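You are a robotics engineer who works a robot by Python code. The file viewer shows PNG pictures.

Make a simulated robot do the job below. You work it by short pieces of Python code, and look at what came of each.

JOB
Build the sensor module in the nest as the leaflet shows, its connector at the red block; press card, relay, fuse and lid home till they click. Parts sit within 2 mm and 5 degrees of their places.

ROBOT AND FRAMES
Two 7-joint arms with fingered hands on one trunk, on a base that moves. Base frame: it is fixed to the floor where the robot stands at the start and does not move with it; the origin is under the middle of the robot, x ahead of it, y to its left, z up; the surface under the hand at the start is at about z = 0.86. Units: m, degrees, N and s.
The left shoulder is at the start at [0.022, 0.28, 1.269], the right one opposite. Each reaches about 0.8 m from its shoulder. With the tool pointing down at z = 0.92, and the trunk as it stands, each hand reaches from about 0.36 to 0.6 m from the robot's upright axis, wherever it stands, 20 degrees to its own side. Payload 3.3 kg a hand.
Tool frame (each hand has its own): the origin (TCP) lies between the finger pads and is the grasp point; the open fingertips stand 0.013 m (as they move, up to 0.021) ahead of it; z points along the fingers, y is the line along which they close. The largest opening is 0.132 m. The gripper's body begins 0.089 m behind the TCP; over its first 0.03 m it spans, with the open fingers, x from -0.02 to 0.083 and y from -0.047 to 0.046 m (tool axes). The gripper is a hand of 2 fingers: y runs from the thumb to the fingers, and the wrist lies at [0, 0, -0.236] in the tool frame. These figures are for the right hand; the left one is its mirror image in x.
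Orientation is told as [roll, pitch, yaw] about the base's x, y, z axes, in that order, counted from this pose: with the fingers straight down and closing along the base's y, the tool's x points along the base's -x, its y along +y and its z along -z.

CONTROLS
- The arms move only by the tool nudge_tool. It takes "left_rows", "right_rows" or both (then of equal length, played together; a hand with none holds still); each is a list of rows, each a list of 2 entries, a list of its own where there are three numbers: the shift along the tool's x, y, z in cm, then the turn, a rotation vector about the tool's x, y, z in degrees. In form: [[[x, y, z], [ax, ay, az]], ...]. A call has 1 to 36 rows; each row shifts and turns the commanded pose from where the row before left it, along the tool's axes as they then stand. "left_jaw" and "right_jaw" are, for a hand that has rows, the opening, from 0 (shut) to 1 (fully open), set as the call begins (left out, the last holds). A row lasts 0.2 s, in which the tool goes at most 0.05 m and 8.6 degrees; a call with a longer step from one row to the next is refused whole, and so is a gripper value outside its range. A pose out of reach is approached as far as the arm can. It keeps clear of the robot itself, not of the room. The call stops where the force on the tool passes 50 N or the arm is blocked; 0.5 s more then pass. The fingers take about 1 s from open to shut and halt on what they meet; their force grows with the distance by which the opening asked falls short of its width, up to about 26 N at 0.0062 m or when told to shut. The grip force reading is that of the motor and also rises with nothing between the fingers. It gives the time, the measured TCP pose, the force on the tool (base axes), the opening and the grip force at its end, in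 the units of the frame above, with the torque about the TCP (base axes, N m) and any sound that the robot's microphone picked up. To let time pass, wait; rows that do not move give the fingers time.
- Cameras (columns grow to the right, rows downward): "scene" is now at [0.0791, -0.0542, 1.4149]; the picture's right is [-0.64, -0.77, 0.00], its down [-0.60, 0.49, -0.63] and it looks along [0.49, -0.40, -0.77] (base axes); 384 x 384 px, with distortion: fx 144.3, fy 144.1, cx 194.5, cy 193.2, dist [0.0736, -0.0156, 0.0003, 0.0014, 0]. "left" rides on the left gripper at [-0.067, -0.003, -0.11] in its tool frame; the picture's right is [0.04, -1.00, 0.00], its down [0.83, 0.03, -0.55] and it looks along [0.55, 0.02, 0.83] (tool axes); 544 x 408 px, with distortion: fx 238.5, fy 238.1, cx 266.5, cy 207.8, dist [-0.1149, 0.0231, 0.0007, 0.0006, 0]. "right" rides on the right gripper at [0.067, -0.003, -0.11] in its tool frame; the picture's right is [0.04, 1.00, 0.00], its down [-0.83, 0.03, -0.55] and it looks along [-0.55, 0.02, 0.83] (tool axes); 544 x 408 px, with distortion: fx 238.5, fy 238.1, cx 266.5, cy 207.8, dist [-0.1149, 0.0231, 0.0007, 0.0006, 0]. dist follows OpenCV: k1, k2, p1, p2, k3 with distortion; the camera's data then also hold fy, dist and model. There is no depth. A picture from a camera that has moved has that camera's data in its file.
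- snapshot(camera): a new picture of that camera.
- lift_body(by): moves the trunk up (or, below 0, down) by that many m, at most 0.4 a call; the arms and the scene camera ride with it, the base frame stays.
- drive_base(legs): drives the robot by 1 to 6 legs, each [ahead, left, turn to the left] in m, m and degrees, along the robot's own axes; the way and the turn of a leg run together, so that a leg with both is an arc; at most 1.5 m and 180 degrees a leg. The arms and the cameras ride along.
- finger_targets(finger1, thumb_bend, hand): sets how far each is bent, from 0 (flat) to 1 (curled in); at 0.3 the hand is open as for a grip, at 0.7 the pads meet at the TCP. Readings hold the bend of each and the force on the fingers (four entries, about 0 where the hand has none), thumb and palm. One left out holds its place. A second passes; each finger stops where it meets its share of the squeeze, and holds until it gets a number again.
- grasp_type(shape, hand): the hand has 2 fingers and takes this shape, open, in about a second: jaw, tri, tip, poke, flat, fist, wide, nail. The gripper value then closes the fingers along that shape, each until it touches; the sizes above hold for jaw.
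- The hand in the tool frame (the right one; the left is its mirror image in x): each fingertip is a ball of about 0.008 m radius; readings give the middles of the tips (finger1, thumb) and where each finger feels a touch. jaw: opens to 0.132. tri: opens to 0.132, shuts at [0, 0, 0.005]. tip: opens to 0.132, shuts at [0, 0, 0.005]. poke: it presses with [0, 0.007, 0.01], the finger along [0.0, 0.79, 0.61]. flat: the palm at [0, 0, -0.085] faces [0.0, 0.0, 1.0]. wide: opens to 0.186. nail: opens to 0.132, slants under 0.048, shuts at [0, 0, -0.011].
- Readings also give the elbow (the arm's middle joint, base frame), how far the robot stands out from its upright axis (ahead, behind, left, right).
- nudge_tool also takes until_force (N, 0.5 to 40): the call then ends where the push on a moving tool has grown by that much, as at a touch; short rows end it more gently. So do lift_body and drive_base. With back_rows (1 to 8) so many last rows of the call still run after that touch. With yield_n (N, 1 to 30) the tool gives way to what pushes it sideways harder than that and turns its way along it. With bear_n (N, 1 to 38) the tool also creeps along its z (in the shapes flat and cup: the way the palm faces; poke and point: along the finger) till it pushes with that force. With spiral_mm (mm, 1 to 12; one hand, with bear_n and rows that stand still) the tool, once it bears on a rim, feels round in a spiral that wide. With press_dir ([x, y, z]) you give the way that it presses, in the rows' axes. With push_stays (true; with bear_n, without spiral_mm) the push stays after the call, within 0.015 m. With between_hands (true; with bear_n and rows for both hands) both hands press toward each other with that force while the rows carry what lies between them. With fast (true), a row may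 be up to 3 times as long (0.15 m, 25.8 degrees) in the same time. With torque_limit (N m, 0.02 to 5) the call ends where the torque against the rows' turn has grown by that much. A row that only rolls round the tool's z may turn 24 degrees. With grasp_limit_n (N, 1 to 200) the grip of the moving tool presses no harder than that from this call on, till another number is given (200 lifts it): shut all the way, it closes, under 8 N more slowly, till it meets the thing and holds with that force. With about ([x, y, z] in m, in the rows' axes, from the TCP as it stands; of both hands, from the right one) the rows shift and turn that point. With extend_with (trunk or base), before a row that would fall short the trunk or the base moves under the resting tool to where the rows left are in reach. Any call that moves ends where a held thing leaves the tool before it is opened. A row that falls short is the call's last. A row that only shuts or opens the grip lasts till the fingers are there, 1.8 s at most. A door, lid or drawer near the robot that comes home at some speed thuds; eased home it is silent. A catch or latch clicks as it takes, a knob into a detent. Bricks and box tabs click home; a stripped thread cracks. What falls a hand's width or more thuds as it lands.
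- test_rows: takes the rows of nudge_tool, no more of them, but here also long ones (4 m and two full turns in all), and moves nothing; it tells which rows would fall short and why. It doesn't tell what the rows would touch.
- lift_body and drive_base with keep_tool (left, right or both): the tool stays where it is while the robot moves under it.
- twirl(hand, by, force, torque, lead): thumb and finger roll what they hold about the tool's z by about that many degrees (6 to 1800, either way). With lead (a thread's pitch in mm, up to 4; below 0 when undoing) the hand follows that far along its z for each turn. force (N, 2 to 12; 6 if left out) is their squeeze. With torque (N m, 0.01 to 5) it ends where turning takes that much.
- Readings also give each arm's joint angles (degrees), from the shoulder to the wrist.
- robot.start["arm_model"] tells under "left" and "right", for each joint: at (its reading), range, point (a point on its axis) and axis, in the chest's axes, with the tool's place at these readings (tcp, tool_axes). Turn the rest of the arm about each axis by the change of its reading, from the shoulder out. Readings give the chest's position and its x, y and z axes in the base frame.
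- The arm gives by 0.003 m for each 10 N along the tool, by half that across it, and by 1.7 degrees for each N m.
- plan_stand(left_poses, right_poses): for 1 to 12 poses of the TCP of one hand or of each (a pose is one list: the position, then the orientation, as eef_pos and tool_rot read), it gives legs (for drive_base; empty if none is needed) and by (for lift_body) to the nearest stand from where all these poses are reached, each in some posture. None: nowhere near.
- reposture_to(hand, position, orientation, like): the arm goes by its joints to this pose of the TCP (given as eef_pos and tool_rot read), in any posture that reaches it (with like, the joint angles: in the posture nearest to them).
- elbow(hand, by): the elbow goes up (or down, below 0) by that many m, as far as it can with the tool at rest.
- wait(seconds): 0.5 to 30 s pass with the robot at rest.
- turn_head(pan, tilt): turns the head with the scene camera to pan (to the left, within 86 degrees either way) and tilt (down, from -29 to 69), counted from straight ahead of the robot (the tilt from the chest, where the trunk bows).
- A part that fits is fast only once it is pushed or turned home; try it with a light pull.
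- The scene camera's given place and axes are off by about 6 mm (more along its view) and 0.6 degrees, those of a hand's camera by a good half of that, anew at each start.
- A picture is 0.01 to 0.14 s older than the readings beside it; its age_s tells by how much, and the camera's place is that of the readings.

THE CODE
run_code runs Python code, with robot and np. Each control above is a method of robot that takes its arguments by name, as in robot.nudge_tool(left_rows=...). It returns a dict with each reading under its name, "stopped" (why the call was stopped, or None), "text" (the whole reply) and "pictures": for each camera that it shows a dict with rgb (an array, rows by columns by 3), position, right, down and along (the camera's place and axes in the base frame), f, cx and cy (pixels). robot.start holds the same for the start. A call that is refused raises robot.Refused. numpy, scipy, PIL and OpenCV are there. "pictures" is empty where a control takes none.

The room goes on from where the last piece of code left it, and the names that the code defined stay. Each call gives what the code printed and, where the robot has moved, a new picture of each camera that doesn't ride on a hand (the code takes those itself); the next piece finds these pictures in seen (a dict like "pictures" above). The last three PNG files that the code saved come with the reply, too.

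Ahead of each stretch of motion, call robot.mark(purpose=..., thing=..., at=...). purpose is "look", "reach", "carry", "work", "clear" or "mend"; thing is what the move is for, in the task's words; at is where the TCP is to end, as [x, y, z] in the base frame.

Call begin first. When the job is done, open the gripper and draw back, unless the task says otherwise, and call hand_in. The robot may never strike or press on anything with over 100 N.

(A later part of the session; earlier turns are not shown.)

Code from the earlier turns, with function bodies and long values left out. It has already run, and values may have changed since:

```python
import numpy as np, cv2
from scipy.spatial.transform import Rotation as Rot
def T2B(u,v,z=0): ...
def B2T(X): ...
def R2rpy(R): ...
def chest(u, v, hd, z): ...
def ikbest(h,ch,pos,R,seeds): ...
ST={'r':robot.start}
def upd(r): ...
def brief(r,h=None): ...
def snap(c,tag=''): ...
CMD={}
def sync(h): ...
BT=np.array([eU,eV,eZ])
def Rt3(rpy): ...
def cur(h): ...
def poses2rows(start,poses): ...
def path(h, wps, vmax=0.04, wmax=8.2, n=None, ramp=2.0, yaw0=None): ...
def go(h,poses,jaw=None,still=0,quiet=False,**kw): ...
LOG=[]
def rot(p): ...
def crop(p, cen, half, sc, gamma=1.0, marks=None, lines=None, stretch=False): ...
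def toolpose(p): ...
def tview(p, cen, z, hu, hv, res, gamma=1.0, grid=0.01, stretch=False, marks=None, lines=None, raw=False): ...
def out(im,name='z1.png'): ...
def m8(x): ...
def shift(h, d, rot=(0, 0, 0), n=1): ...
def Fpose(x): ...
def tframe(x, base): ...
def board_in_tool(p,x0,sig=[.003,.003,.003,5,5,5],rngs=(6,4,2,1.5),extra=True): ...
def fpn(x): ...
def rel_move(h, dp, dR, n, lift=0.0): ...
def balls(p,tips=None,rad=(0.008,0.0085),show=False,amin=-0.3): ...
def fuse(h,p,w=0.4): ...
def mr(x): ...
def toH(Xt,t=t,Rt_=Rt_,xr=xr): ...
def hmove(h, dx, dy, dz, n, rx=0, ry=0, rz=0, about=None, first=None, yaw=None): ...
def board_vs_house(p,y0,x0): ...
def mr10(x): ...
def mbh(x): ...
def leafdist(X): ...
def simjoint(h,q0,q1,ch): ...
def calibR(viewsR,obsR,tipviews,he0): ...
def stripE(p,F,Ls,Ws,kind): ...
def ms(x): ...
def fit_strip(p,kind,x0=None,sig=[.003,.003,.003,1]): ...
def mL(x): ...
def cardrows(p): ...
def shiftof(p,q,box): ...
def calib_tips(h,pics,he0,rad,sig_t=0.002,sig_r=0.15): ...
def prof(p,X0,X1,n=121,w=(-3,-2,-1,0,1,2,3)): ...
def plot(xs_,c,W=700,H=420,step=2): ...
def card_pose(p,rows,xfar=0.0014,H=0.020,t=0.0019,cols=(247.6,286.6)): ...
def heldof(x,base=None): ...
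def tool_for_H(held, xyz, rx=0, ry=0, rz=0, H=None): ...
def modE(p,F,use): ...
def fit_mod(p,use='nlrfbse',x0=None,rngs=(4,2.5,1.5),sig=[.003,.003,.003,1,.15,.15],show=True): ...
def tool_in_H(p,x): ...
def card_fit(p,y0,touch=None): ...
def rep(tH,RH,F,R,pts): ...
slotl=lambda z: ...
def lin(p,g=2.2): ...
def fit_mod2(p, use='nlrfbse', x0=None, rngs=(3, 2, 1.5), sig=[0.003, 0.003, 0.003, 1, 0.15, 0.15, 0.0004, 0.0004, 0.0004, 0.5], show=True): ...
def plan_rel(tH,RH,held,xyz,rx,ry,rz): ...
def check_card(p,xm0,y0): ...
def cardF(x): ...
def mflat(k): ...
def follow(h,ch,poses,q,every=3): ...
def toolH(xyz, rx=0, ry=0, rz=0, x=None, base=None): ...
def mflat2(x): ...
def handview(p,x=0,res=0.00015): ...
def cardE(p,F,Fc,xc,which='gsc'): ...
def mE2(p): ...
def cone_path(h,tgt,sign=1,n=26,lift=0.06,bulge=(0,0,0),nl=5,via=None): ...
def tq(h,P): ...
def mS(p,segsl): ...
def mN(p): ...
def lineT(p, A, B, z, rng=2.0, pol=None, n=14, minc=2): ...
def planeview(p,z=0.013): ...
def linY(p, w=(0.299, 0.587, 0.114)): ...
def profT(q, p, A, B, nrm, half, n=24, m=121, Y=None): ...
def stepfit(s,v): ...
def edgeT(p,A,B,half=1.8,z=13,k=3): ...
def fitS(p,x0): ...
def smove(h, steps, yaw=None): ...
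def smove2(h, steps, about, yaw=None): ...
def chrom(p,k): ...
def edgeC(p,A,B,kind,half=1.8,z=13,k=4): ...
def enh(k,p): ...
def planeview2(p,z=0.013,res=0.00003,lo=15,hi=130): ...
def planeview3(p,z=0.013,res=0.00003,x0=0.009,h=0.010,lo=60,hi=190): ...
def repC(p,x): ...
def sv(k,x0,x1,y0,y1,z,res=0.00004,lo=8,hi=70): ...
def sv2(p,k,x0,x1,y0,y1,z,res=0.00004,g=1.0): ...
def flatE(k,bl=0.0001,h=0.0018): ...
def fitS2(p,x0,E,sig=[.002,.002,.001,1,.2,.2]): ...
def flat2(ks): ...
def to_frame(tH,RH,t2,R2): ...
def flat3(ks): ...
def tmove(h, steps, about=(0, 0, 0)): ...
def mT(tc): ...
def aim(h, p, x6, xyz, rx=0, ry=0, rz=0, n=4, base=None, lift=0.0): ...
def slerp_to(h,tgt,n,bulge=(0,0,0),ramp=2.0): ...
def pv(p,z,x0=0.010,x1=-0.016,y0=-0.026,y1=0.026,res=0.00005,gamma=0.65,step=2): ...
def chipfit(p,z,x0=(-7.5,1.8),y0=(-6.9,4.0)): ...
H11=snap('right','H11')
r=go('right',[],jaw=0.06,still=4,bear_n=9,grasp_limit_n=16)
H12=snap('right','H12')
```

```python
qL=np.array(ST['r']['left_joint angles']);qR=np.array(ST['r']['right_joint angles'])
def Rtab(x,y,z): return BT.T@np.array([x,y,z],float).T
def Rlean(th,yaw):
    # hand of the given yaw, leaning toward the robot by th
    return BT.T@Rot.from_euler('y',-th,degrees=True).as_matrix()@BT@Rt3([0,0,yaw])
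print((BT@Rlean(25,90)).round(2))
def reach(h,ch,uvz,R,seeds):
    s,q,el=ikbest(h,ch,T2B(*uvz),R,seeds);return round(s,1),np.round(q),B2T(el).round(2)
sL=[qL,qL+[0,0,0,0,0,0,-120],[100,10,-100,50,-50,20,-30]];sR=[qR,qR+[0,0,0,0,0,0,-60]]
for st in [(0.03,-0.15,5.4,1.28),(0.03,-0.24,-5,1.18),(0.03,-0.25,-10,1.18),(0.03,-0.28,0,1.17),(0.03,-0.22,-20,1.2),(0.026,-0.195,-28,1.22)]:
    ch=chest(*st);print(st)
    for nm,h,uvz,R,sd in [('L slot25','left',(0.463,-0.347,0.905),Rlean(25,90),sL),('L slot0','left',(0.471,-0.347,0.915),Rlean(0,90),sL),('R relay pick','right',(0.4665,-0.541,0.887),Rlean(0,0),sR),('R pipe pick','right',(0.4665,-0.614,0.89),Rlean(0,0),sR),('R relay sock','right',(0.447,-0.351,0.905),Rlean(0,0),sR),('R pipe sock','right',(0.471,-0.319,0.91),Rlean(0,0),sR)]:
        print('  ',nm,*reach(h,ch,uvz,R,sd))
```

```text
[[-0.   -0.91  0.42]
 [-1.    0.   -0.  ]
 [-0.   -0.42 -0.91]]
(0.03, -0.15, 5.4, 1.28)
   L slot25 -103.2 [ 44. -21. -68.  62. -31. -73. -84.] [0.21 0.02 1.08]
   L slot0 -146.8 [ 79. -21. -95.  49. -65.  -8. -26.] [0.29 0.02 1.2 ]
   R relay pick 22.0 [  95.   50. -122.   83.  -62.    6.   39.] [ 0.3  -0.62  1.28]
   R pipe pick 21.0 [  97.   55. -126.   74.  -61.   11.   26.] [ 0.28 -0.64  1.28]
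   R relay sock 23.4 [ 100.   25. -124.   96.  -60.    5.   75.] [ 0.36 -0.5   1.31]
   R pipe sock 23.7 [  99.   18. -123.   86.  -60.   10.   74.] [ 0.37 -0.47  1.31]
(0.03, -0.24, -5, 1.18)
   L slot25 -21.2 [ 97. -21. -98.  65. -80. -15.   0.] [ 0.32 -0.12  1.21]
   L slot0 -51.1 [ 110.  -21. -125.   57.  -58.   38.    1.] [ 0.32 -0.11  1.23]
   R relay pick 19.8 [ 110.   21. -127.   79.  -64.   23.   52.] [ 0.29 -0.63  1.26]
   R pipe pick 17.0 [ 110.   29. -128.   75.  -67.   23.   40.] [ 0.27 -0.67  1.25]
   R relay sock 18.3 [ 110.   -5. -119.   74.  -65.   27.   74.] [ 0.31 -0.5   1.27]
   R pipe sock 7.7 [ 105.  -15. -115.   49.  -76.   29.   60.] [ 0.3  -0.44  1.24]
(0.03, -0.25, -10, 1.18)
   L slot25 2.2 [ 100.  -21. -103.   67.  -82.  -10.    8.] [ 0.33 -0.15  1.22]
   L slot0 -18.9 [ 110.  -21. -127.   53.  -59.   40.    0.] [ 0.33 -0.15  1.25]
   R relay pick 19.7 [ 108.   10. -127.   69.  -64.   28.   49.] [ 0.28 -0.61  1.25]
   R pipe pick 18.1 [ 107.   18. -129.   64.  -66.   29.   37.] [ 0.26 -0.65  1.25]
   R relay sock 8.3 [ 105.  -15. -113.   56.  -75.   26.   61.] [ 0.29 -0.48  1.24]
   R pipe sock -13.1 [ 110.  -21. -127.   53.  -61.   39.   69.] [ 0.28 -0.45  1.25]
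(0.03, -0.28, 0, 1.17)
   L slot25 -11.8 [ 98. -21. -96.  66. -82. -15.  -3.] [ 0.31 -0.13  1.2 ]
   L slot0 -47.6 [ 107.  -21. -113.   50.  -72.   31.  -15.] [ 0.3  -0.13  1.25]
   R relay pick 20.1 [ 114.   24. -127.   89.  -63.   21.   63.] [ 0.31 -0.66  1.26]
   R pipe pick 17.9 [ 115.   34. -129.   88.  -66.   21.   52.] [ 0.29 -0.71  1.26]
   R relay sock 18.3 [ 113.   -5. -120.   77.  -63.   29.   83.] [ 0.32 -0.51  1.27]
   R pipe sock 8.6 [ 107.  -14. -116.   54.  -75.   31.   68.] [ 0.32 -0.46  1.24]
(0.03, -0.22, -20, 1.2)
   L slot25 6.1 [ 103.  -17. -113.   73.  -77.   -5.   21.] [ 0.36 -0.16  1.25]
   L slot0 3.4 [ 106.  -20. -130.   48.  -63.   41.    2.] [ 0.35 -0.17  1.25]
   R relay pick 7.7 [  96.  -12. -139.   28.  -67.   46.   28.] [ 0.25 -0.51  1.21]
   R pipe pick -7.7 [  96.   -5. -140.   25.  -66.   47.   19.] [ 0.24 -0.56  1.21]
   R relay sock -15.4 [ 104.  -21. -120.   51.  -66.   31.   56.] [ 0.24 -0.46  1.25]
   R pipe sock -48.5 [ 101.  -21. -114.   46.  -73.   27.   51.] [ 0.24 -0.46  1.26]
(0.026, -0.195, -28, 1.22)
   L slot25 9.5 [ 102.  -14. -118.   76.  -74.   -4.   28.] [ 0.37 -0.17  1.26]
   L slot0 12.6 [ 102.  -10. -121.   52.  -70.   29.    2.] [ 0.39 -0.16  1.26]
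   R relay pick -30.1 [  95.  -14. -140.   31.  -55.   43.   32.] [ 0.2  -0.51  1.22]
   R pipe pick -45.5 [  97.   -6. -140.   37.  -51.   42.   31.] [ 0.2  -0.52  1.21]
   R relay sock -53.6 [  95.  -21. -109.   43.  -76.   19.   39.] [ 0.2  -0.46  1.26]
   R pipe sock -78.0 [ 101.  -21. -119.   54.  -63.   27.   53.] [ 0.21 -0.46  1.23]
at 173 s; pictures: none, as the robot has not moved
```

```python
def Rcard(psi,beta):
    # columns: e (toward the top edge), n (face normal, up) in the table frame
    e=np.array([np.cos(np.radians(psi)),np.sin(np.radians(psi)),0]);z=np.array([0,0,1.])
    b=np.radians(beta);return e*np.cos(b)+z*np.sin(b),-e*np.sin(b)+z*np.cos(b)
def RA_left(psi,beta):
    e,n=Rcard(psi,beta);return Rtab(e,np.cross(-n,e),-n)
def RB_right(psi,beta,s=1):
    e,n=Rcard(psi,beta);y=s*n;return Rtab(np.cross(y,-e),y,-e)
for zc in (1.28,1.2):
  ch=chest(0.03,-0.15,5.4,zc)
  for S in [(0.415,-0.15),(0.40,-0.14),(0.39,-0.16),(0.42,-0.125)]:
    print(zc,S)
    for psi in (-45,-60):
        print('  R set',psi,*reach('right',ch,(*S,0.857),Rt3([0,0,psi]),sR))
        print('  L pick',*reach('left',ch,(*S,0.857),RA_left(psi,0),sL))
    psi=-60
    print('  L tilt',*reach('left',ch,(*S,0.90),RA_left(psi,45),sL))
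    print('  R take',*reach('right',ch,(*S,0.90),RB_right(psi,45),sR+[[59,81,-84,90,-28,36,71]]))
    print('  R take-',*reach('right',ch,(*S,0.90),RB_right(psi,45,-1),sR+[[59,81,-84,90,-28,36,-100]]))
```

```text
1.28 (0.415, -0.15)
  R set -45 13.1 [  83.  -10. -110.   62.  -70.    2.  124.] [ 0.35 -0.33  1.23]
  L pick -13.0 [ 72. -21. -86.  37. -80. -19.   5.] [0.28 0.02 1.2 ]
  R set -60 13.3 [  82.  -10. -109.   62.  -71.    1.  138.] [ 0.35 -0.33  1.23]
  L pick -13.0 [ 72. -21. -86.  37. -80. -19. -10.] [0.28 0.02 1.2 ]
  L tilt 43.0 [ 65.  22. -96. 101. -28. -27. -12.] [0.27 0.24 1.15]
  R take 38.7 [  79.   16. -108.   65.  -43.   38.   34.] [ 0.36 -0.45  1.21]
  R take- 31.4 [  81.   15. -115.   67.  -35.   40. -141.] [ 0.36 -0.45  1.22]
1.28 (0.4, -0.14)
  R set -45 12.2 [  81.  -11. -108.   63.  -72.   -1.  126.] [ 0.35 -0.32  1.23]
  L pick -2.4 [ 72. -21. -89.  40. -81. -17.   9.] [0.28 0.02 1.2 ]
  R set -60 12.1 [  81.  -11. -107.   63.  -72.   -1.  141.] [ 0.35 -0.32  1.23]
  L pick -2.3 [ 72. -21. -89.  40. -81. -17.  -6.] [0.28 0.02 1.2 ]
  L tilt 38.7 [ 64.  25. -96. 105. -27. -29. -12.] [0.26 0.25 1.15]
  R take 39.5 [  78.   17. -106.   70.  -43.   34.   36.] [ 0.36 -0.46  1.21]
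  R take- 32.8 [  81.   16. -113.   71.  -35.   36. -139.] [ 0.36 -0.46  1.22]
1.28 (0.39, -0.16)
  R set -45 16.2 [  85.   -7. -113.   74.  -67.    0.  133.] [ 0.35 -0.34  1.24]
  L pick -9.6 [ 71. -21. -88.  44. -81. -19.  13.] [0.28 0.02 1.19]
  R set -60 16.0 [  85.   -7. -114.   75.  -66.    1.  149.] [ 0.35 -0.34  1.24]
  L pick -9.6 [ 71. -21. -88.  44. -81. -19.  -2.] [0.28 0.02 1.19]
  L tilt 38.6 [ 63.  21. -97. 105. -27. -32. -11.] [0.27 0.23 1.15]
  R take 40.9 [  78.   21. -106.   76.  -42.   32.   36.] [ 0.36 -0.48  1.21]
  R take- 33.1 [  81.   21. -114.   77.  -34.   34. -139.] [ 0.36 -0.48  1.22]
1.28 (0.42, -0.125)
  R set -45 6.8 [  79.  -16. -105.   48.  -74.   -0.  116.] [ 0.33 -0.3   1.22]
  L pick -2.8 [ 76. -21. -98.  37. -77.  -6.   8.] [0.29 0.02 1.21]
  R set -60 6.9 [ 77. -16. -99.  45. -77.  -6. 127.] [ 0.33 -0.3   1.21]
  L pick -2.8 [ 75. -21. -95.  36. -78.  -9.  -9.] [0.29 0.02 1.21]
  L tilt 41.9 [ 65.  26. -96. 102. -28. -24. -14.] [0.26 0.26 1.16]
  R take 33.4 [  78.   10. -108.   59.  -43.   39.   34.] [ 0.36 -0.43  1.21]
  R take- 31.9 [  81.   10. -115.   61.  -34.   42. -139.] [ 0.36 -0.43  1.22]
1.2 (0.415, -0.15)
  R set -45 14.8 [  98.   -8. -113.   75.  -69.   13.  135.] [ 0.35 -0.33  1.23]
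  L pick -6.8 [  89.  -21. -100.   51.  -81.    5.   22.] [0.3  0.02 1.19]
  R set -60 14.6 [  98.   -8. -113.   75.  -68.   13.  150.] [ 0.35 -0.33  1.23]
  L pick -6.8 [  89.  -21. -100.   51.  -81.    5.    7.] [0.3  0.02 1.19]
  L tilt 34.0 [ 69.  22. -82. 110. -48. -29.   1.] [0.28 0.24 1.1 ]
  R take 39.7 [  89.   21. -107.   77.  -43.   39.   44.] [ 0.37 -0.48  1.19]
  R take- 37.2 [  90.   20. -109.   78.  -41.   39. -135.] [ 0.37 -0.48  1.19]
1.2 (0.4, -0.14)
  R set -45 13.5 [  98.  -10. -111.   77.  -70.   12.  137.] [ 0.35 -0.33  1.22]
  L pick 3.7 [  91.  -19. -103.   58.  -79.    8.   28.] [0.3  0.03 1.2 ]
  R set -60 13.4 [  98.  -10. -112.   77.  -69.   12.  153.] [ 0.35 -0.33  1.23]
  L pick 3.7 [  91.  -19. -102.   58.  -80.    7.   12.] [0.3  0.03 1.2 ]
  L tilt 29.9 [ 63.  24. -75. 114. -53. -32.   0.] [0.26 0.25 1.08]
  R take 40.7 [  89.   21. -106.   82.  -42.   35.   47.] [ 0.37 -0.48  1.18]
  R take- 39.5 [  90.   21. -108.   82.  -41.   36. -132.] [ 0.37 -0.48  1.19]
1.2 (0.39, -0.16)
  R set -45 17.2 [ 100.   -6. -114.   86.  -66.   11.  142.] [ 0.36 -0.35  1.24]
  L pick -4.4 [ 89. -21. -98.  57. -82.   3.  28.] [0.3  0.02 1.19]
  R set -60 15.7 [  99.   -5. -112.   85.  -68.   10.  156.] [ 0.36 -0.35  1.23]
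  L pick -4.4 [ 89. -21. -98.  57. -82.   3.  13.] [0.3  0.02 1.19]
  L tilt 29.6 [ 65.  21. -79. 114. -52. -34.   4.] [0.27 0.23 1.08]
  R take 41.3 [  89.   25. -106.   87.  -43.   34.   46.] [ 0.36 -0.5   1.18]
  R take- 39.3 [  90.   25. -108.   87.  -41.   34. -133.] [ 0.36 -0.5   1.19]
1.2 (0.42, -0.125)
  R set -45 9.3 [  95.  -14. -110.   64.  -73.   13.  129.] [ 0.34 -0.31  1.21]
  L pick 4.3 [  92.  -19. -105.   53.  -78.   10.   23.] [0.3  0.04 1.2 ]
  R set -60 9.4 [  95.  -14. -109.   63.  -74.   12.  143.] [ 0.34 -0.31  1.21]
  L pick 4.4 [  91.  -19. -104.   53.  -79.    9.    7.] [0.3  0.04 1.2 ]
  L tilt 33.0 [ 66.  27. -78. 111. -50. -27.  -2.] [0.26 0.26 1.09]
  R take 38.7 [  88.   16. -105.   72.  -45.   39.   43.] [ 0.37 -0.45  1.18]
  R take- 37.7 [  90.   16. -109.   73.  -40.   40. -133.] [ 0.37 -0.45  1.19]
at 173 s; pictures: none, as the robot has not moved
```

```python
robot.mark(purpose='mend',thing='card',at=T2B(0.507,-0.368,0.864).tolist())
r=go('right',tmove('right',[[0,0,-2.5],[0,0,-5.5],[0,0,-9]]),jaw=0.215,grasp_limit_n=9)
print(r['right_fingertips'])
r=upd(robot.lift_body(by=-0.08,keep_tool='both'));brief(r);print(r['chest position'])
sync('left');sync('right')
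r=upd(robot.grasp_type(shape='nail',hand='left'));brief(r,'left')
H13=snap('right','H13');o=balls(H13)
t,R=toolpose(H13);zc=(t[2]+H13['tcp'][2])/2-0.8638;print(zc)
out(pv(H13,zc),'z1.png')
L1=snap('left','L1')
out(tview(L1,(0.43,-0.10),0.862,0.13,0.16,0.0003,gamma=0.8,grid=0.02),'z2.png')
```

```text
t=173.7 stop=None
 right T[ 0.5064 -0.3677  0.8603] rpy[ 0.3  0.1 -4.1] F[-0.7 -0.7 -0.2] M[ 0.02 -0.   -0.02] w=0.0270 g=0.0 q=[  88.   23. -116.   70.  -63.    6.   59.]
  right joints allow a turn about the tool's z of: [130.0, -240.0]
  cmd [ 0.508  -0.3682  0.8636  0.3    -0.1    -4.1   ]
[[-0.0001, 0.021, -0.0112], [-0.0001, -0.0223, -0.0121]]
t=175.6 stop=None
 left T[ 0.456  -0.0117  0.9345] rpy[   0.    -3.4 -146. ] F[-0.7 -0.3 -0.7] M[-0.01  0.02  0.01] w=0.0149 g=0.0 q=[ 106.    0. -110.   68.  -77.   24.   96.]
 right T[ 0.5065 -0.3674  0.8607] rpy[ 0.3  0.1 -4.2] F[-1.   0.6 -0.7] M[ 0.   -0.01  0.01] w=0.0274 g=0.0 q=[  98.   26. -113.   80.  -71.   10.   63.]
[-0.0029, -0.1545, 1.2037]
t=176.5 stop=None
 left T[ 0.456  -0.0117  0.9341] rpy[   0.1   -3.4 -145.8] F[ 1.  -0.5  0. ] M[ 0.03 -0.02  0.01] w=0.1312 g=0.0 q=[ 106.    0. -110.   68.  -77.   24.   96.]
H13 balls y,z,r [[21.8, -11.6, 7.8], [-22.2, -11.0, 8.3]] read [[20.6, -10.9], [-22.0, -11.3]]
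-0.0033329686993849306
at 176 s; pictures: scene, z1.png, z2.png
```

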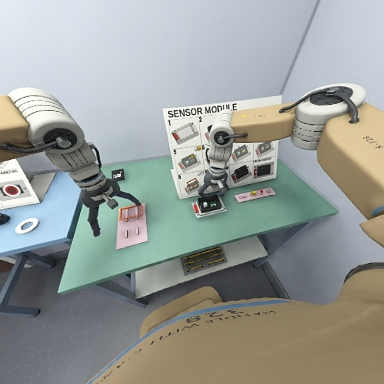

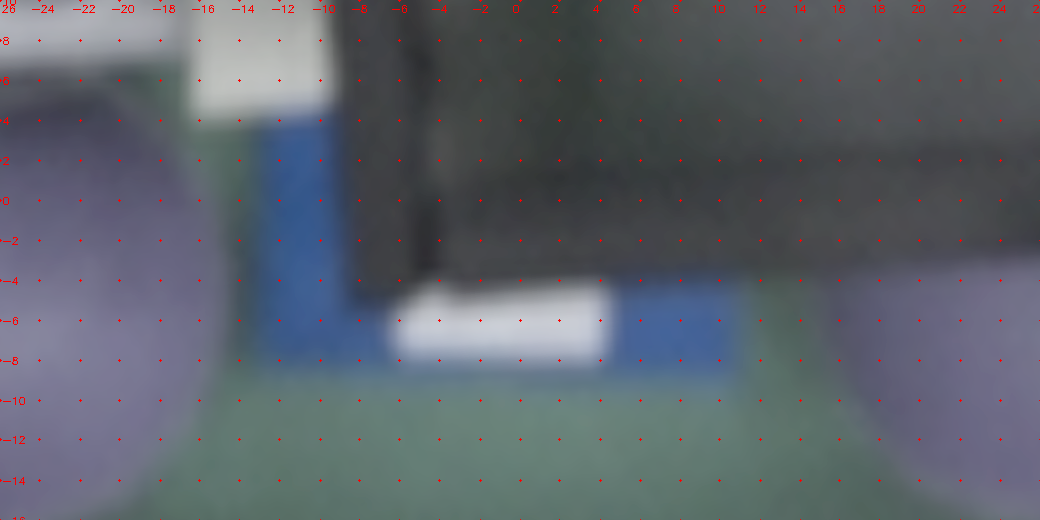

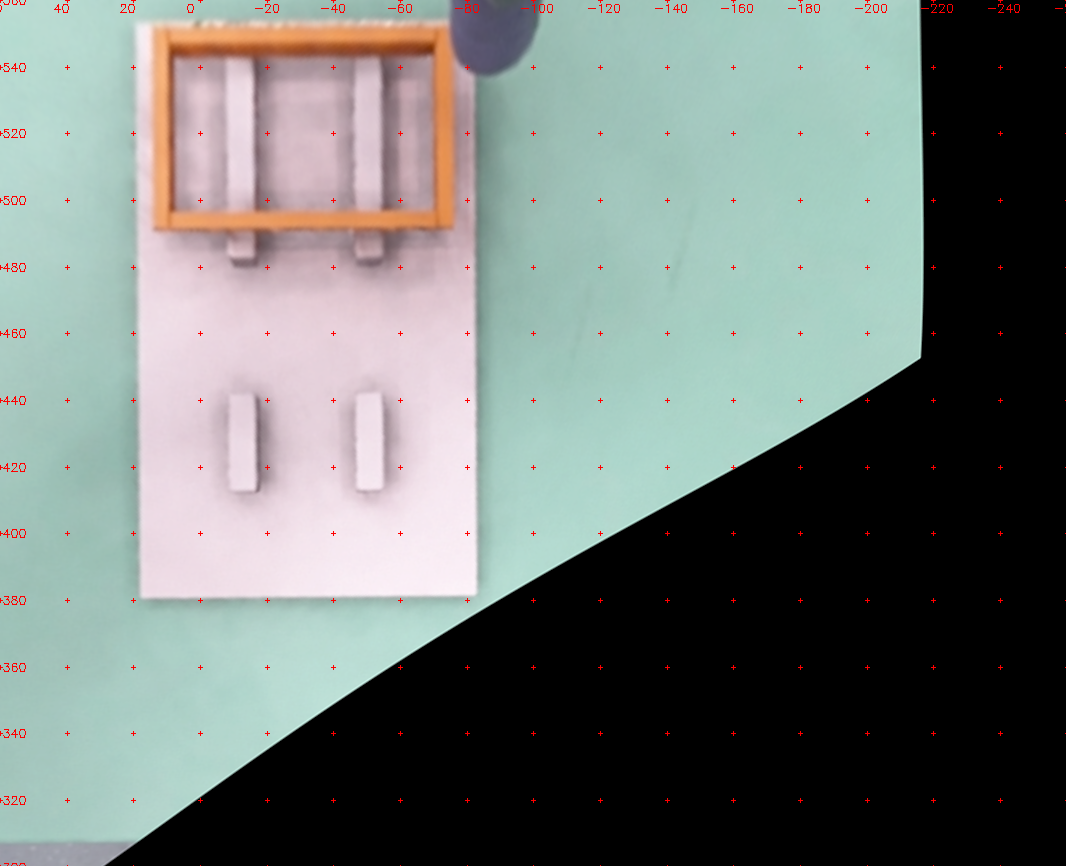

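```python
fuse('right',H13,w=0.2)
r=go('right',tmove('right',[[0,-0.3,1.5],[0,-0.4,3.2]]),jaw=0.185,quiet=True)
r=go('right',[],still=3,bear_n=2)
r=go('right',[],jaw=0.0,still=5,bear_n=2,grasp_limit_n=1.8)
print(r['right_fingertips'],r['right_finger forces'])
H14=snap('right','H14');o=balls(H14)
out(pv(H14,-0.0065),'z1.png')
```

```text
act [0.5064, -0.3679, 0.8605, 0.3155, 0.1637, -4.2283] diff [-0.1, -0.5, -0.2, 0.0, 0.1, -0.0]
t=178.1 stop=None
 right T[ 0.5061 -0.3695  0.8568] rpy[ 0.3  0.1 -4.2] F[-0.4 -0.1  3.8] M[-0.04  0.04 -0.03] w=0.0240 g=0.1 q=[  98.   26. -113.   79.  -71.   10.   63.]
  left_mean force: [0.22, -0.43, 0.35]
  right_mean force: [0.63, -0.23, 1.29]
  right_touch: [[-0.0009, 0.0161, -0.0029], [0.0001, -0.0213, -0.0031]]
  right joints allow a turn about the tool's z of: [110.0, -250.0]
  cmd [ 0.5061 -0.3695  0.8568  0.3     0.1    -4.2   ]
t=179.2 stop=None
 right T[ 0.5063 -0.3695  0.8571] rpy[ 0.3  0.1 -4.2] F[0.3 1.2 1.9] M[ 0.02  0.05 -0.01] w=0.0197 g=1.6 q=[  98.   26. -113.   79.  -71.   10.   63.]
  left_mean force: [0.09, -0.26, -0.3]
  right_mean force: [-0.27, 0.05, 2.46]
  right_touch: [[0.0001, 0.0119, -0.0067], [0.0001, -0.0134, -0.0064]]
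  right joints allow a turn about the tool's z of: [110.0, -250.0]
  cmd [ 0.5063 -0.3695  0.8571  0.3     0.1    -4.2   ]
[[0.0002, 0.0166, -0.0109], [-0.0007, -0.019, -0.0123]] [2.0, 0.0, 0.0, 0.1, 2.1, 0.0]
H14 balls y,z,r [[17.5, -10.0, 8.0], [-18.9, -10.7, 8.8]] read [[16.6, -10.9], [-19.0, -12.3]]
at 179 s; pictures: scene, z1.png
```

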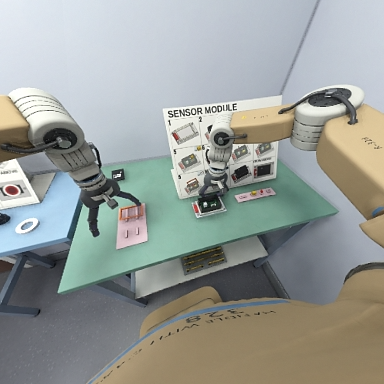

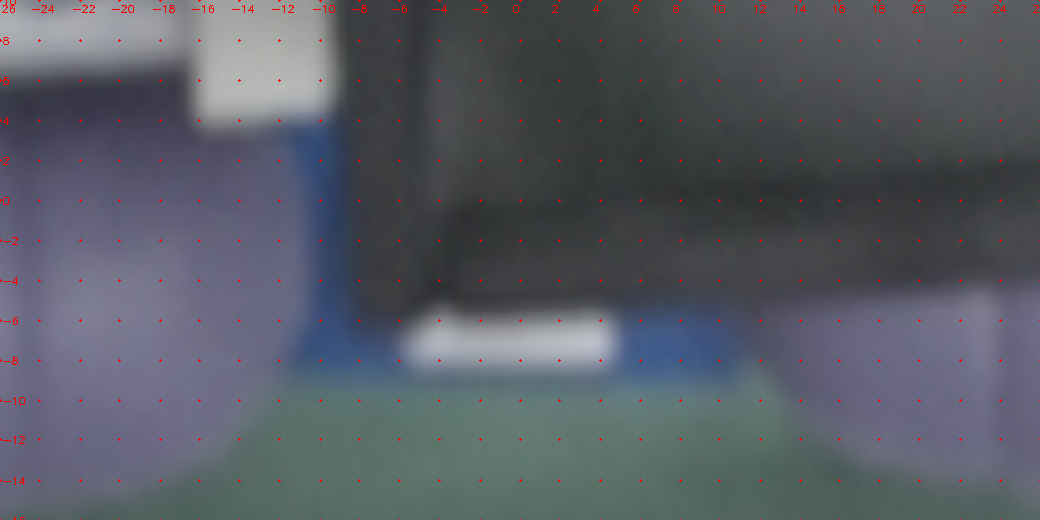

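```python
def go2(PL,PR,lj=None,rj=None,still=0,quiet=False,**kw):
    n=max(len(PL),len(PR));Z=[[0,0,0],[0,0,0]]
    rl=poses2rows(CMD['left'],PL) if PL else [];rr=poses2rows(CMD['right'],PR) if PR else []
    a=dict(left_rows=list(rl)+[Z]*(n-len(rl)+still),right_rows=list(rr)+[Z]*(n-len(rr)+still))
    if lj is not None:a['left_jaw']=float(lj)
    if rj is not None:a['right_jaw']=float(rj)
    r=upd(robot.nudge_tool(**a,**kw))
    for h,P in (('left',PL),('right',PR)):
        if r['stopped'] is None:
            if P: CMD[h]=[P[-1][0].copy(),P[-1][1].copy()]
        else: sync(h)
        LOG.append((h,CMD[h][0].copy(),CMD[h][1].copy(),r))
    if not quiet: brief(r)
    return r
fuse('right',H14,w=0.3)
c=cur('right');z0=c[2]
PR=tmove('right',[[0,0,-1.5],[-1,0,-4.0]]);sv=CMD['right'];CMD['right']=list(PR[-1])
PR+=path('right',[[0.510,-0.34,z0+0.0055,-2],[0.511,-0.29,z0+0.006,0],[0.507,-0.215,z0+0.006,0],[0.47,-0.163,z0+0.006,-22],[0.40,-0.128,z0+0.005,-60]],vmax=0.032,wmax=8.0);CMD['right']=sv
PL=path('left',[[0.415,0.06,0.925,0,0,120]],n=len(PR),yaw0=214)
print(len(PR),tq('right',PR),tq('left',PL))
for p_,R_ in PR: print(B2T(p_).round(4),R2rpy(BT@R_).round(1))
print(np.abs(np.array(poses2rows(CMD['left'],PL))).max(axis=0))
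print(robot.test_rows(left_rows=poses2rows(CMD['left'],PL),right_rows=poses2rows(CMD['right'],PR))['text'][:400])
```

```text
act [0.506, -0.369, 0.857, 0.2738, 0.1045, -4.1955] diff [-0.2, 0.5, -0.1, -0.0, 0.0, 0.0]
17 every row is in reach every row is in reach
[ 0.506  -0.369   0.8585] [ 0.3  0.1 -4.2]
[ 0.507  -0.3691  0.861 ] [ 0.3  0.1 -4.2]
[ 0.508  -0.3615  0.8615] [ 0.2  0.1 -3.5]
[ 0.5101 -0.3384  0.8625] [ 0.   0.  -1.9]
[ 0.5109 -0.3075  0.8629] [ 0.   0.  -0.4]
[ 0.5109 -0.2766  0.863 ] [0. 0. 0.]
[ 0.5096 -0.2458  0.863 ] [0. 0. 0.]
[ 0.507 -0.215  0.863] [ 0.  0. -0.]
[ 0.496  -0.1895  0.863 ] [ 0.   0.  -5.9]
[ 0.4837 -0.1751  0.863 ] [  0.    0.  -13.6]
[ 0.4711 -0.1639  0.863 ] [  0.    0.  -21.4]
[ 0.4575 -0.1533  0.8629] [  0.    0.  -29.1]
[ 0.4436 -0.1436  0.8628] [  0.    0.  -36.8]
[ 0.4294 -0.1356  0.8625] [  0.    0.  -44.5]
[ 0.4148 -0.1301  0.8623] [  0.    0.  -52.3]
[ 0.4037 -0.1281  0.862 ] [  0.    0.  -58.1]
[ 0.4   -0.128  0.862] [  0.   0. -60.]
[[0.5363 0.5501 0.0744]
 [0.3345 0.2264 6.2666]]
every row is in reach
left fingertips at the last pose, as now bent (base frame): [[0.345, -0.073, 0.919], [0.488, -0.036, 0.919]]
right fingertips at the last pose, as now bent (base frame): [[0.368, -0.227, 0.871], [0.333, -0.236, 0.872]]
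at 179 s; pictures: scene
```

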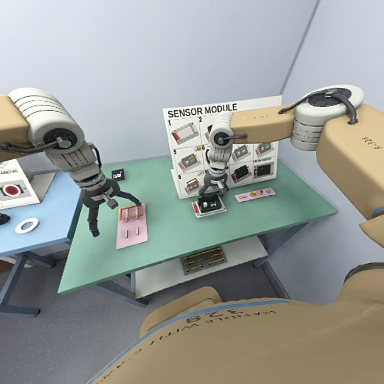

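```python
robot.mark(purpose='mend',thing='card',at=PR[-1][0].tolist())
r=go2(PL,PR,lj=0.20)
print(r['right_fingertips'],r['right_finger forces'],r['left_fingertips'])
H15=snap('right','H15');o=balls(H15)
out(pv(H15,-0.0060,x0=0.014,x1=-0.014),'z1.png')
out(crop(H15,(272,175),(110,85),5,gamma=0.7)[0],'z2.png')
```

```text
t=183.8 stop=None
 left T[0.4142 0.0564 0.9244] rpy[  0.1   0.1 120.1] F[ 0.2 -0.3 -0.4] M[ 0.02 -0.01 -0.03] w=0.0270 g=0.1 q=[ 117.   13. -125.   99.  -58.   20.   18.]
 right T[ 0.4003 -0.1285  0.8613] rpy[ -0.2  -0.4 -59.9] F[ 0.1 -0.9 -0.3] M[ 0.02  0.01 -0.02] w=0.0184 g=2.3 q=[  96.  -11. -108.   74.  -74.   10.  151.]
  right_touch: [[0.0032, 0.0112, -0.0038], [0.0001, -0.0128, -0.0053]]
  left joints allow a turn about the tool's z of: [200.0, -160.0]
  right joints allow a turn about the tool's z of: [20.0, -120.0]
[[-0.0003, 0.0159, -0.0112], [-0.0002, -0.0183, -0.0119]] [1.2, 0.0, 0.0, 0.0, 2.1, 0.0] [[-0.0004, 0.0214, -0.01], [-0.0002, -0.0218, -0.0111]]
H15 balls y,z,r [[16.9, -9.1, 8.6], [-18.1, -11.2, 8.2]] read [[15.9, -11.2], [-18.3, -11.9]]
at 184 s; pictures: scene, z1.png, z2.png
```

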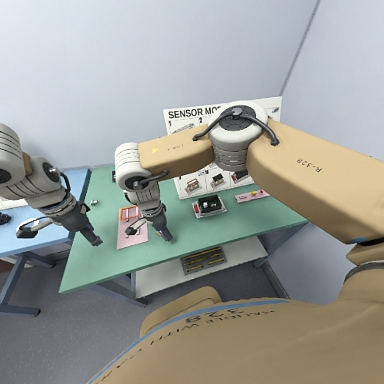

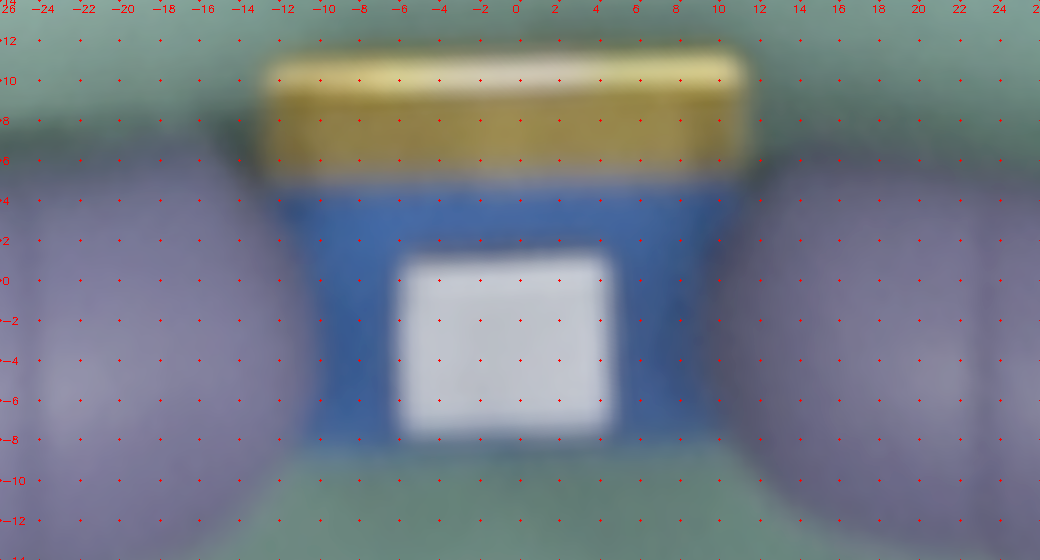

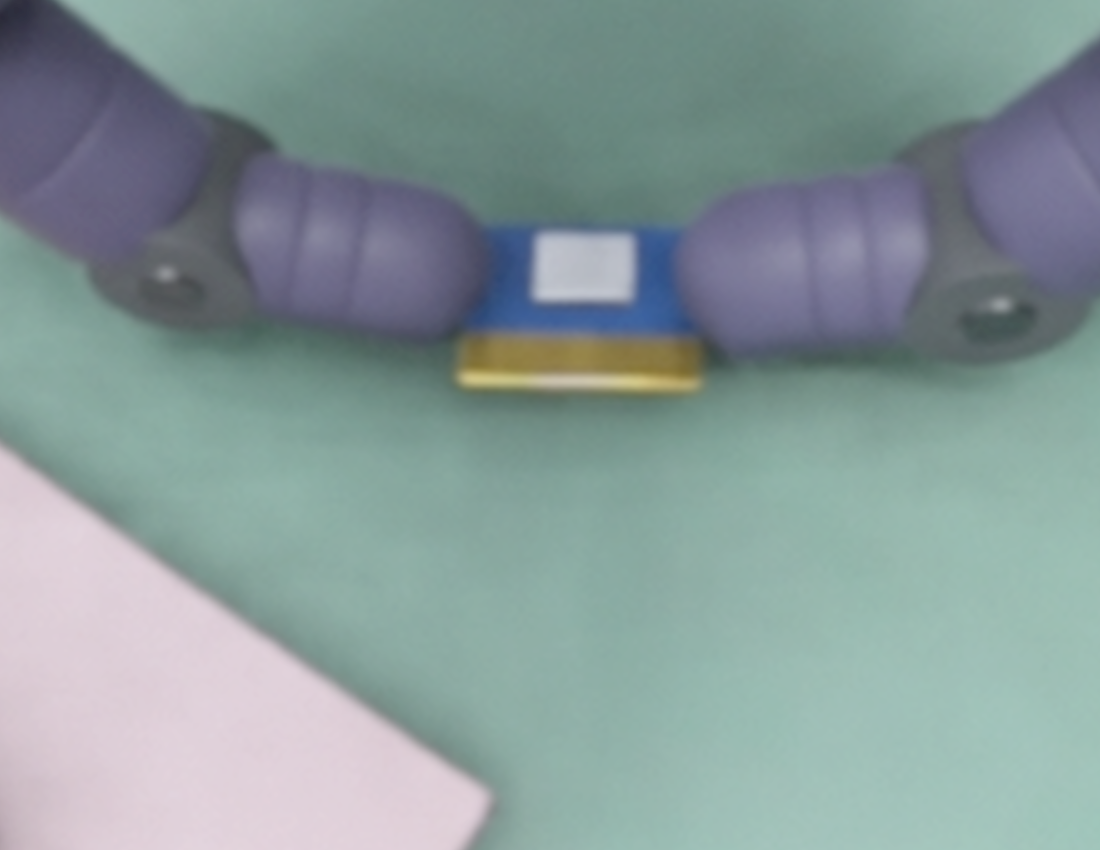

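```python
r=go('right',tmove('right',[[0,0,1.8],[0,0,3.4]]),quiet=True)
r=go('right',[],jaw=0.24,still=2,grasp_limit_n=9);print(r['right_fingertips'])
r=go('right',tmove('right',[[0,0,-4],[0,0,-12]]),quiet=True)
H16=snap('right','H16')
out(tview(H16,(0.40,-0.128),0.8638,0.03,0.04,0.00008,gamma=0.7,grid=0.005),'z1.png')
print(B2T(toolpose(H16)[0]),B2T(H16['tcp']))
```

```text
t=185.9 stop=None
 right T[ 0.4006 -0.1275  0.8568] rpy[ -0.3  -0.4 -59.9] F[ 0.2  0.8 -0.6] M[-0.01 -0.    0.  ] w=0.0304 g=0.1 q=[  96.  -11. -108.   74.  -73.    9.  151.]
  left_mean force: [-0.22, 0.02, -0.02]
  right_mean force: [0.26, -0.34, 0.57]
  right joints allow a turn about the tool's z of: [20.0, -120.0]
  cmd [  0.4     -0.128    0.8586   0.       0.     -60.    ]
[[0.0, 0.0245, -0.0112], [-0.0002, -0.0243, -0.0116]]
[ 0.39832469 -0.12869922  0.86986412] [ 0.39988618 -0.12850888  0.8693    ]
at 187 s; pictures: scene, z1.png
```

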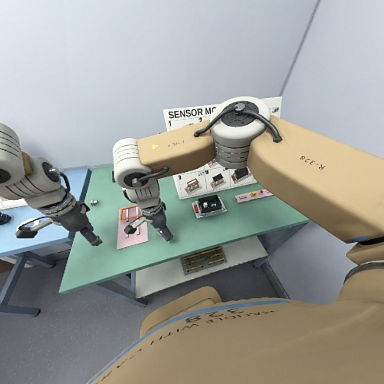

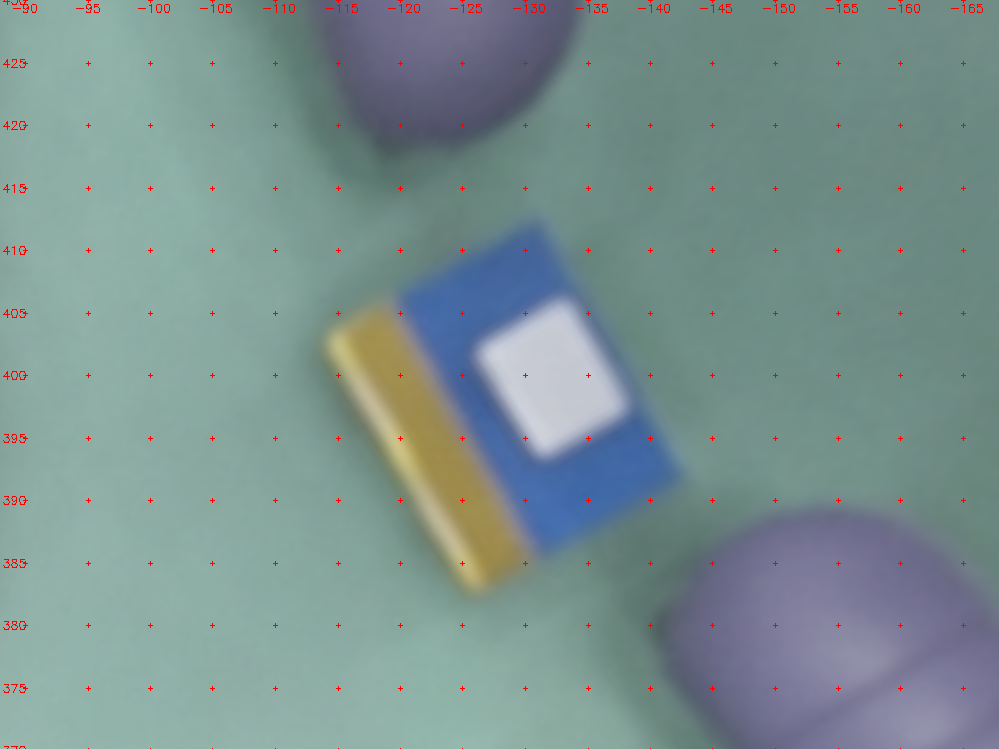

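```python
def slerp_R(h,pT,RT,n,bulge=(0,0,0),ramp=2.0,start=None):
    p0,Ra=CMD[h] if start is None else start;rv=Rot.from_matrix(RT@Ra.T).as_rotvec()
    k=np.arange(n)+0.5;w=np.minimum(1,np.minimum(k,n-k)/ramp);s=np.cumsum(w)/w.sum()
    return [(p0+(pT-p0)*t+BT.T@np.array(bulge)*np.sin(np.pi*t),Rot.from_rotvec(rv*t).as_matrix()@Ra) for t in s]
psi,beta=-60.3,45
e1,n1=Rcard(psi,beta);e0,_=Rcard(psi,0)
RB=RB_right(psi,beta);cardA=np.array([0.3975,-0.1287]);A1=np.r_[cardA,0.897]
Bfin=A1+e1*0.0108+n1*0.005;Bwait=Bfin+e0*0.050
print(Bfin,Bwait)
PR=slerp_R('right',T2B(0.435,-0.192,0.945),RB,14,bulge=(0,0,0.01))
PL=slerp_R('left',T2B(0.403,-0.055,0.91),RA_left(psi,0),8);PL=[tuple(CMD['left'])]*6+PL
print(np.abs(np.array(poses2rows(CMD['right'],PR))).max(axis=0),np.linalg.norm(np.array(poses2rows(CMD['right'],PR))[:,1],axis=1).max())
print(robot.test_rows(left_rows=poses2rows(CMD['left'],PL),right_rows=poses2rows(CMD['right'],PR))['text'][:400])
robot.mark(purpose='mend',thing='card',at=T2B(*Bwait).tolist())
r=go2(PL,PR)
r=upd(robot.grasp_type(shape='jaw',hand='right'));brief(r,'right')
```

```text
[ 0.39953198 -0.13226245  0.90817229] [ 0.42430492 -0.17569402  0.90817229]
[[0.5595 0.2205 0.8928]
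 [2.937  2.9217 7.0536]] 8.180193937187553
every row is in reach
left fingertips at the last pose, as now bent (base frame): [[0.353, -0.168, 0.919], [0.394, -0.157, 0.92]]
right fingertips at the last pose, as now bent (base frame): [[0.366, -0.292, 0.968], [0.374, -0.326, 0.935]]
t=190.7 stop=None
 left T[ 0.4038 -0.0565  0.909 ] rpy[  0.   -0.1 119.6] F[ 0.2 -0.9 -0.1] M[0.01 0.02 0.  ] w=0.0270 g=0.1 q=[ 112.   -4. -118.   88.  -60.   21.   27.]
 right T[ 0.4353 -0.1919  0.9427] rpy[44.7 -0.1 29.8] F[-0.2  0.8 -1. ] M[ 0.04 -0.05 -0.02] w=0.0304 g=0.1 q=[  99.   27. -112.   82.  -41.   45.   46.]
  left joints allow a turn about the tool's z of: [140.0, -150.0]
  right joints allow a turn about the tool's z of: [150.0, -240.0]
t=191.6 stop=None
 right T[ 0.4354 -0.1922  0.9427] rpy[44.8 -0.1 29.8] F[-0.2  0.6 -0.8] M[0.   0.   0.03] w=0.1308 g=0.1 q=[  99.   27. -112.   82.  -41.   45.   46.]
at 192 s; pictures: scene
```

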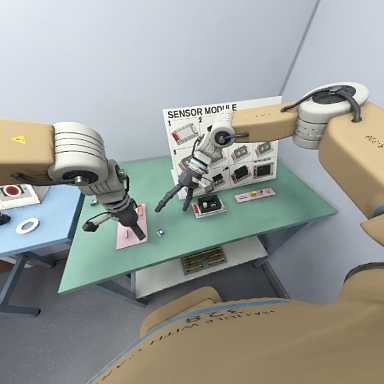

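```python
PR=slerp_R('right',T2B(*Bwait),RB,7)
PL=[tuple(CMD['left'])]*3+path('left',[[0.398,-0.115,0.893,0,0,119.7],[cardA[0],cardA[1],0.868,0,0,119.7]],vmax=0.022)
print(len(PL),robot.test_rows(left_rows=poses2rows(CMD['left'],PL),right_rows=poses2rows(CMD['right'],PR+[PR[-1]]*(len(PL)-len(PR))))['text'][:400])
robot.mark(purpose='mend',thing='card',at=T2B(*cardA,0.857).tolist())
r=go2(PL,PR,rj=0.135,still=1)
print(r['right_fingertips'],r['left_fingertips'])
L2=snap('left','L2');H17=snap('right','H17')
o=balls(L2);o=balls(H17)
t,R=toolpose(L2);zc=(t[2]+L2['tcp'][2])/2-0.8638;print(zc,B2T(t))
out(pv(L2,zc,x0=0.014,x1=-0.014),'z1.png')
out(cv2.resize(rot(H17),None,fx=2,fy=2,interpolation=cv2.INTER_CUBIC),'z2.png')
```

```text
10 every row is in reach
left fingertips at the last pose, as now bent (base frame): [[0.328, -0.237, 0.877], [0.369, -0.227, 0.878]]
right fingertips at the last pose, as now bent (base frame): [[0.348, -0.228, 0.954], [0.374, -0.33, 0.852]]
t=194.3 stop=None
 left T[ 0.396  -0.129   0.8683] rpy[  0.   -0.1 119.6] F[-0.2 -0.1  0.1] M[ 0.01 -0.01 -0.01] w=0.0270 g=0.2 q=[ 102.  -18. -114.   71.  -67.   18.   24.]
 right T[ 0.4238 -0.1756  0.9065] rpy[44.7 -0.1 29.8] F[-0.1  0.2 -1.3] M[-0.01  0.01 -0.02] w=0.0192 g=0.1 q=[  95.   25. -114.   82.  -37.   41.   47.]
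  left joints allow a turn about the tool's z of: [0.0, -160.0]
  right joints allow a turn about the tool's z of: [150.0, -240.0]
[[0.0007, 0.015, 0.005], [0.0001, -0.0187, 0.0048]] [[-0.0004, 0.0214, -0.01], [-0.0002, -0.0218, -0.0111]]
L2 balls y,z,r [[21.3, -9.9, 8.5], [-22.9, -10.2, 8.9]] read [[21.4, -10.0], [-21.8, -11.1]]
H17 balls y,z,r [[13.5, 5.0, 7.3], [-19.0, 4.7, 8.5]] read [[15.0, 5.0], [-18.7, 4.8]]
0.0045130959648292945 [ 0.39671796 -0.12951651  0.86832619]
at 194 s; pictures: scene, z1.png, z2.png
```

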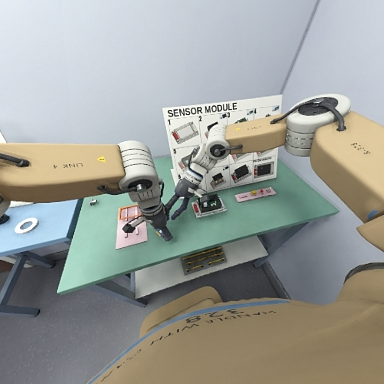

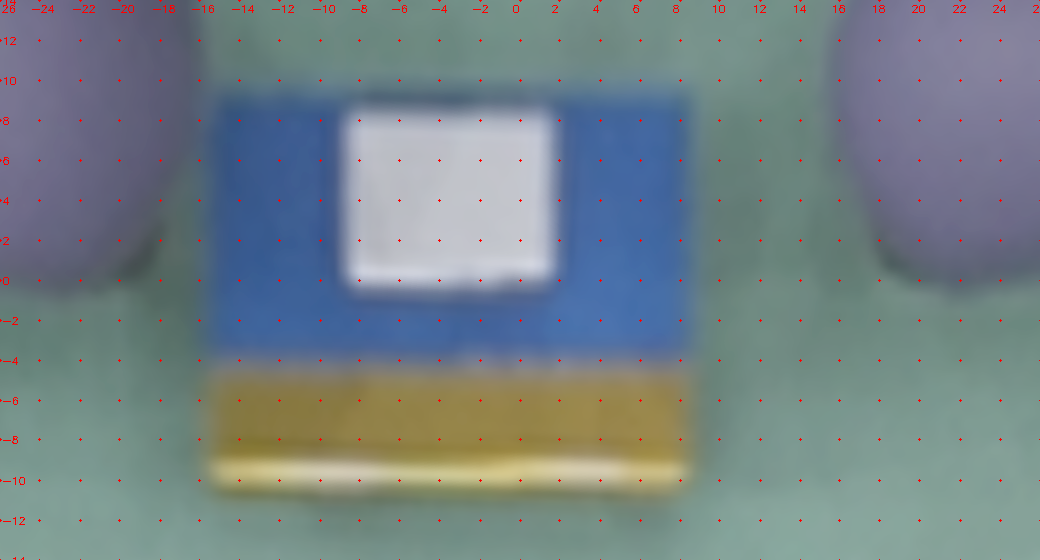

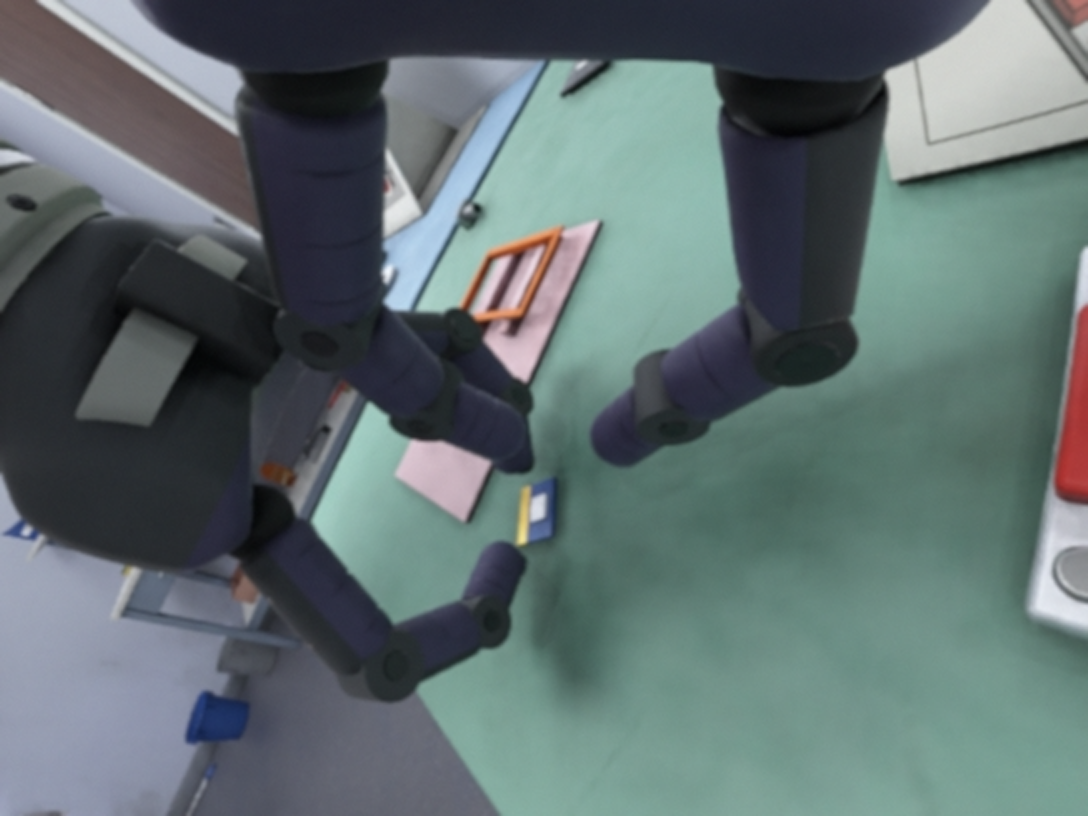

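```python
P=tmove('left',[[0,-2.0,3],[0,-3.0,7.5],[0,-3.0,10]]);print(tq('left',P))
r=go('left',P,quiet=True)
r=go('left',[],still=3,bear_n=2)
print(r['left_fingertips'],r['left_finger forces'])
L3=snap('left','L3');o=balls(L3)
out(pv(L3,-0.0062,x0=0.014,x1=-0.014),'z1.png')
H18=snap('right','H18')
out(tview(H18,(0.40,-0.128),0.8638,0.025,0.03,0.00008,gamma=0.7,grid=0.005),'z2.png')
out(tview(L3,(0.40,-0.128),0.8638,0.025,0.03,0.00008,gamma=0.7,grid=0.005),'z3.png')
```

```text
every row is in reach
t=196.0 stop=None
 left T[ 0.401  -0.1294  0.8565] rpy[  0.   -0.1 119.6] F[0.2 0.5 1.8] M[-0.01 -0.02 -0.06] w=0.0268 g=0.1 q=[ 100.  -18. -116.   69.  -66.   18.   23.]
  left_mean force: [0.34, 0.38, 1.64]
  left_touch: [[0.0004, 0.0173, -0.0024], [-0.0002, -0.0215, -0.0029]]
  right_mean force: [-0.04, 0.05, 0.18]
  left joints allow a turn about the tool's z of: [0.0, -160.0]
  cmd [  0.401   -0.1294   0.8565   0.      -0.1    119.6   ]
[[0.0005, 0.0208, -0.0113], [-0.0002, -0.0218, -0.0111]] [0.9, 0.1, 0.0, 0.1, 0.8, 0.1]
L3 balls y,z,r [[20.8, -10.3, 8.4], [-21.7, -10.0, 8.4]] read [[20.8, -11.3], [-21.8, -11.1]]
at 196 s; pictures: scene, z1.png, z2.png, z3.png
```

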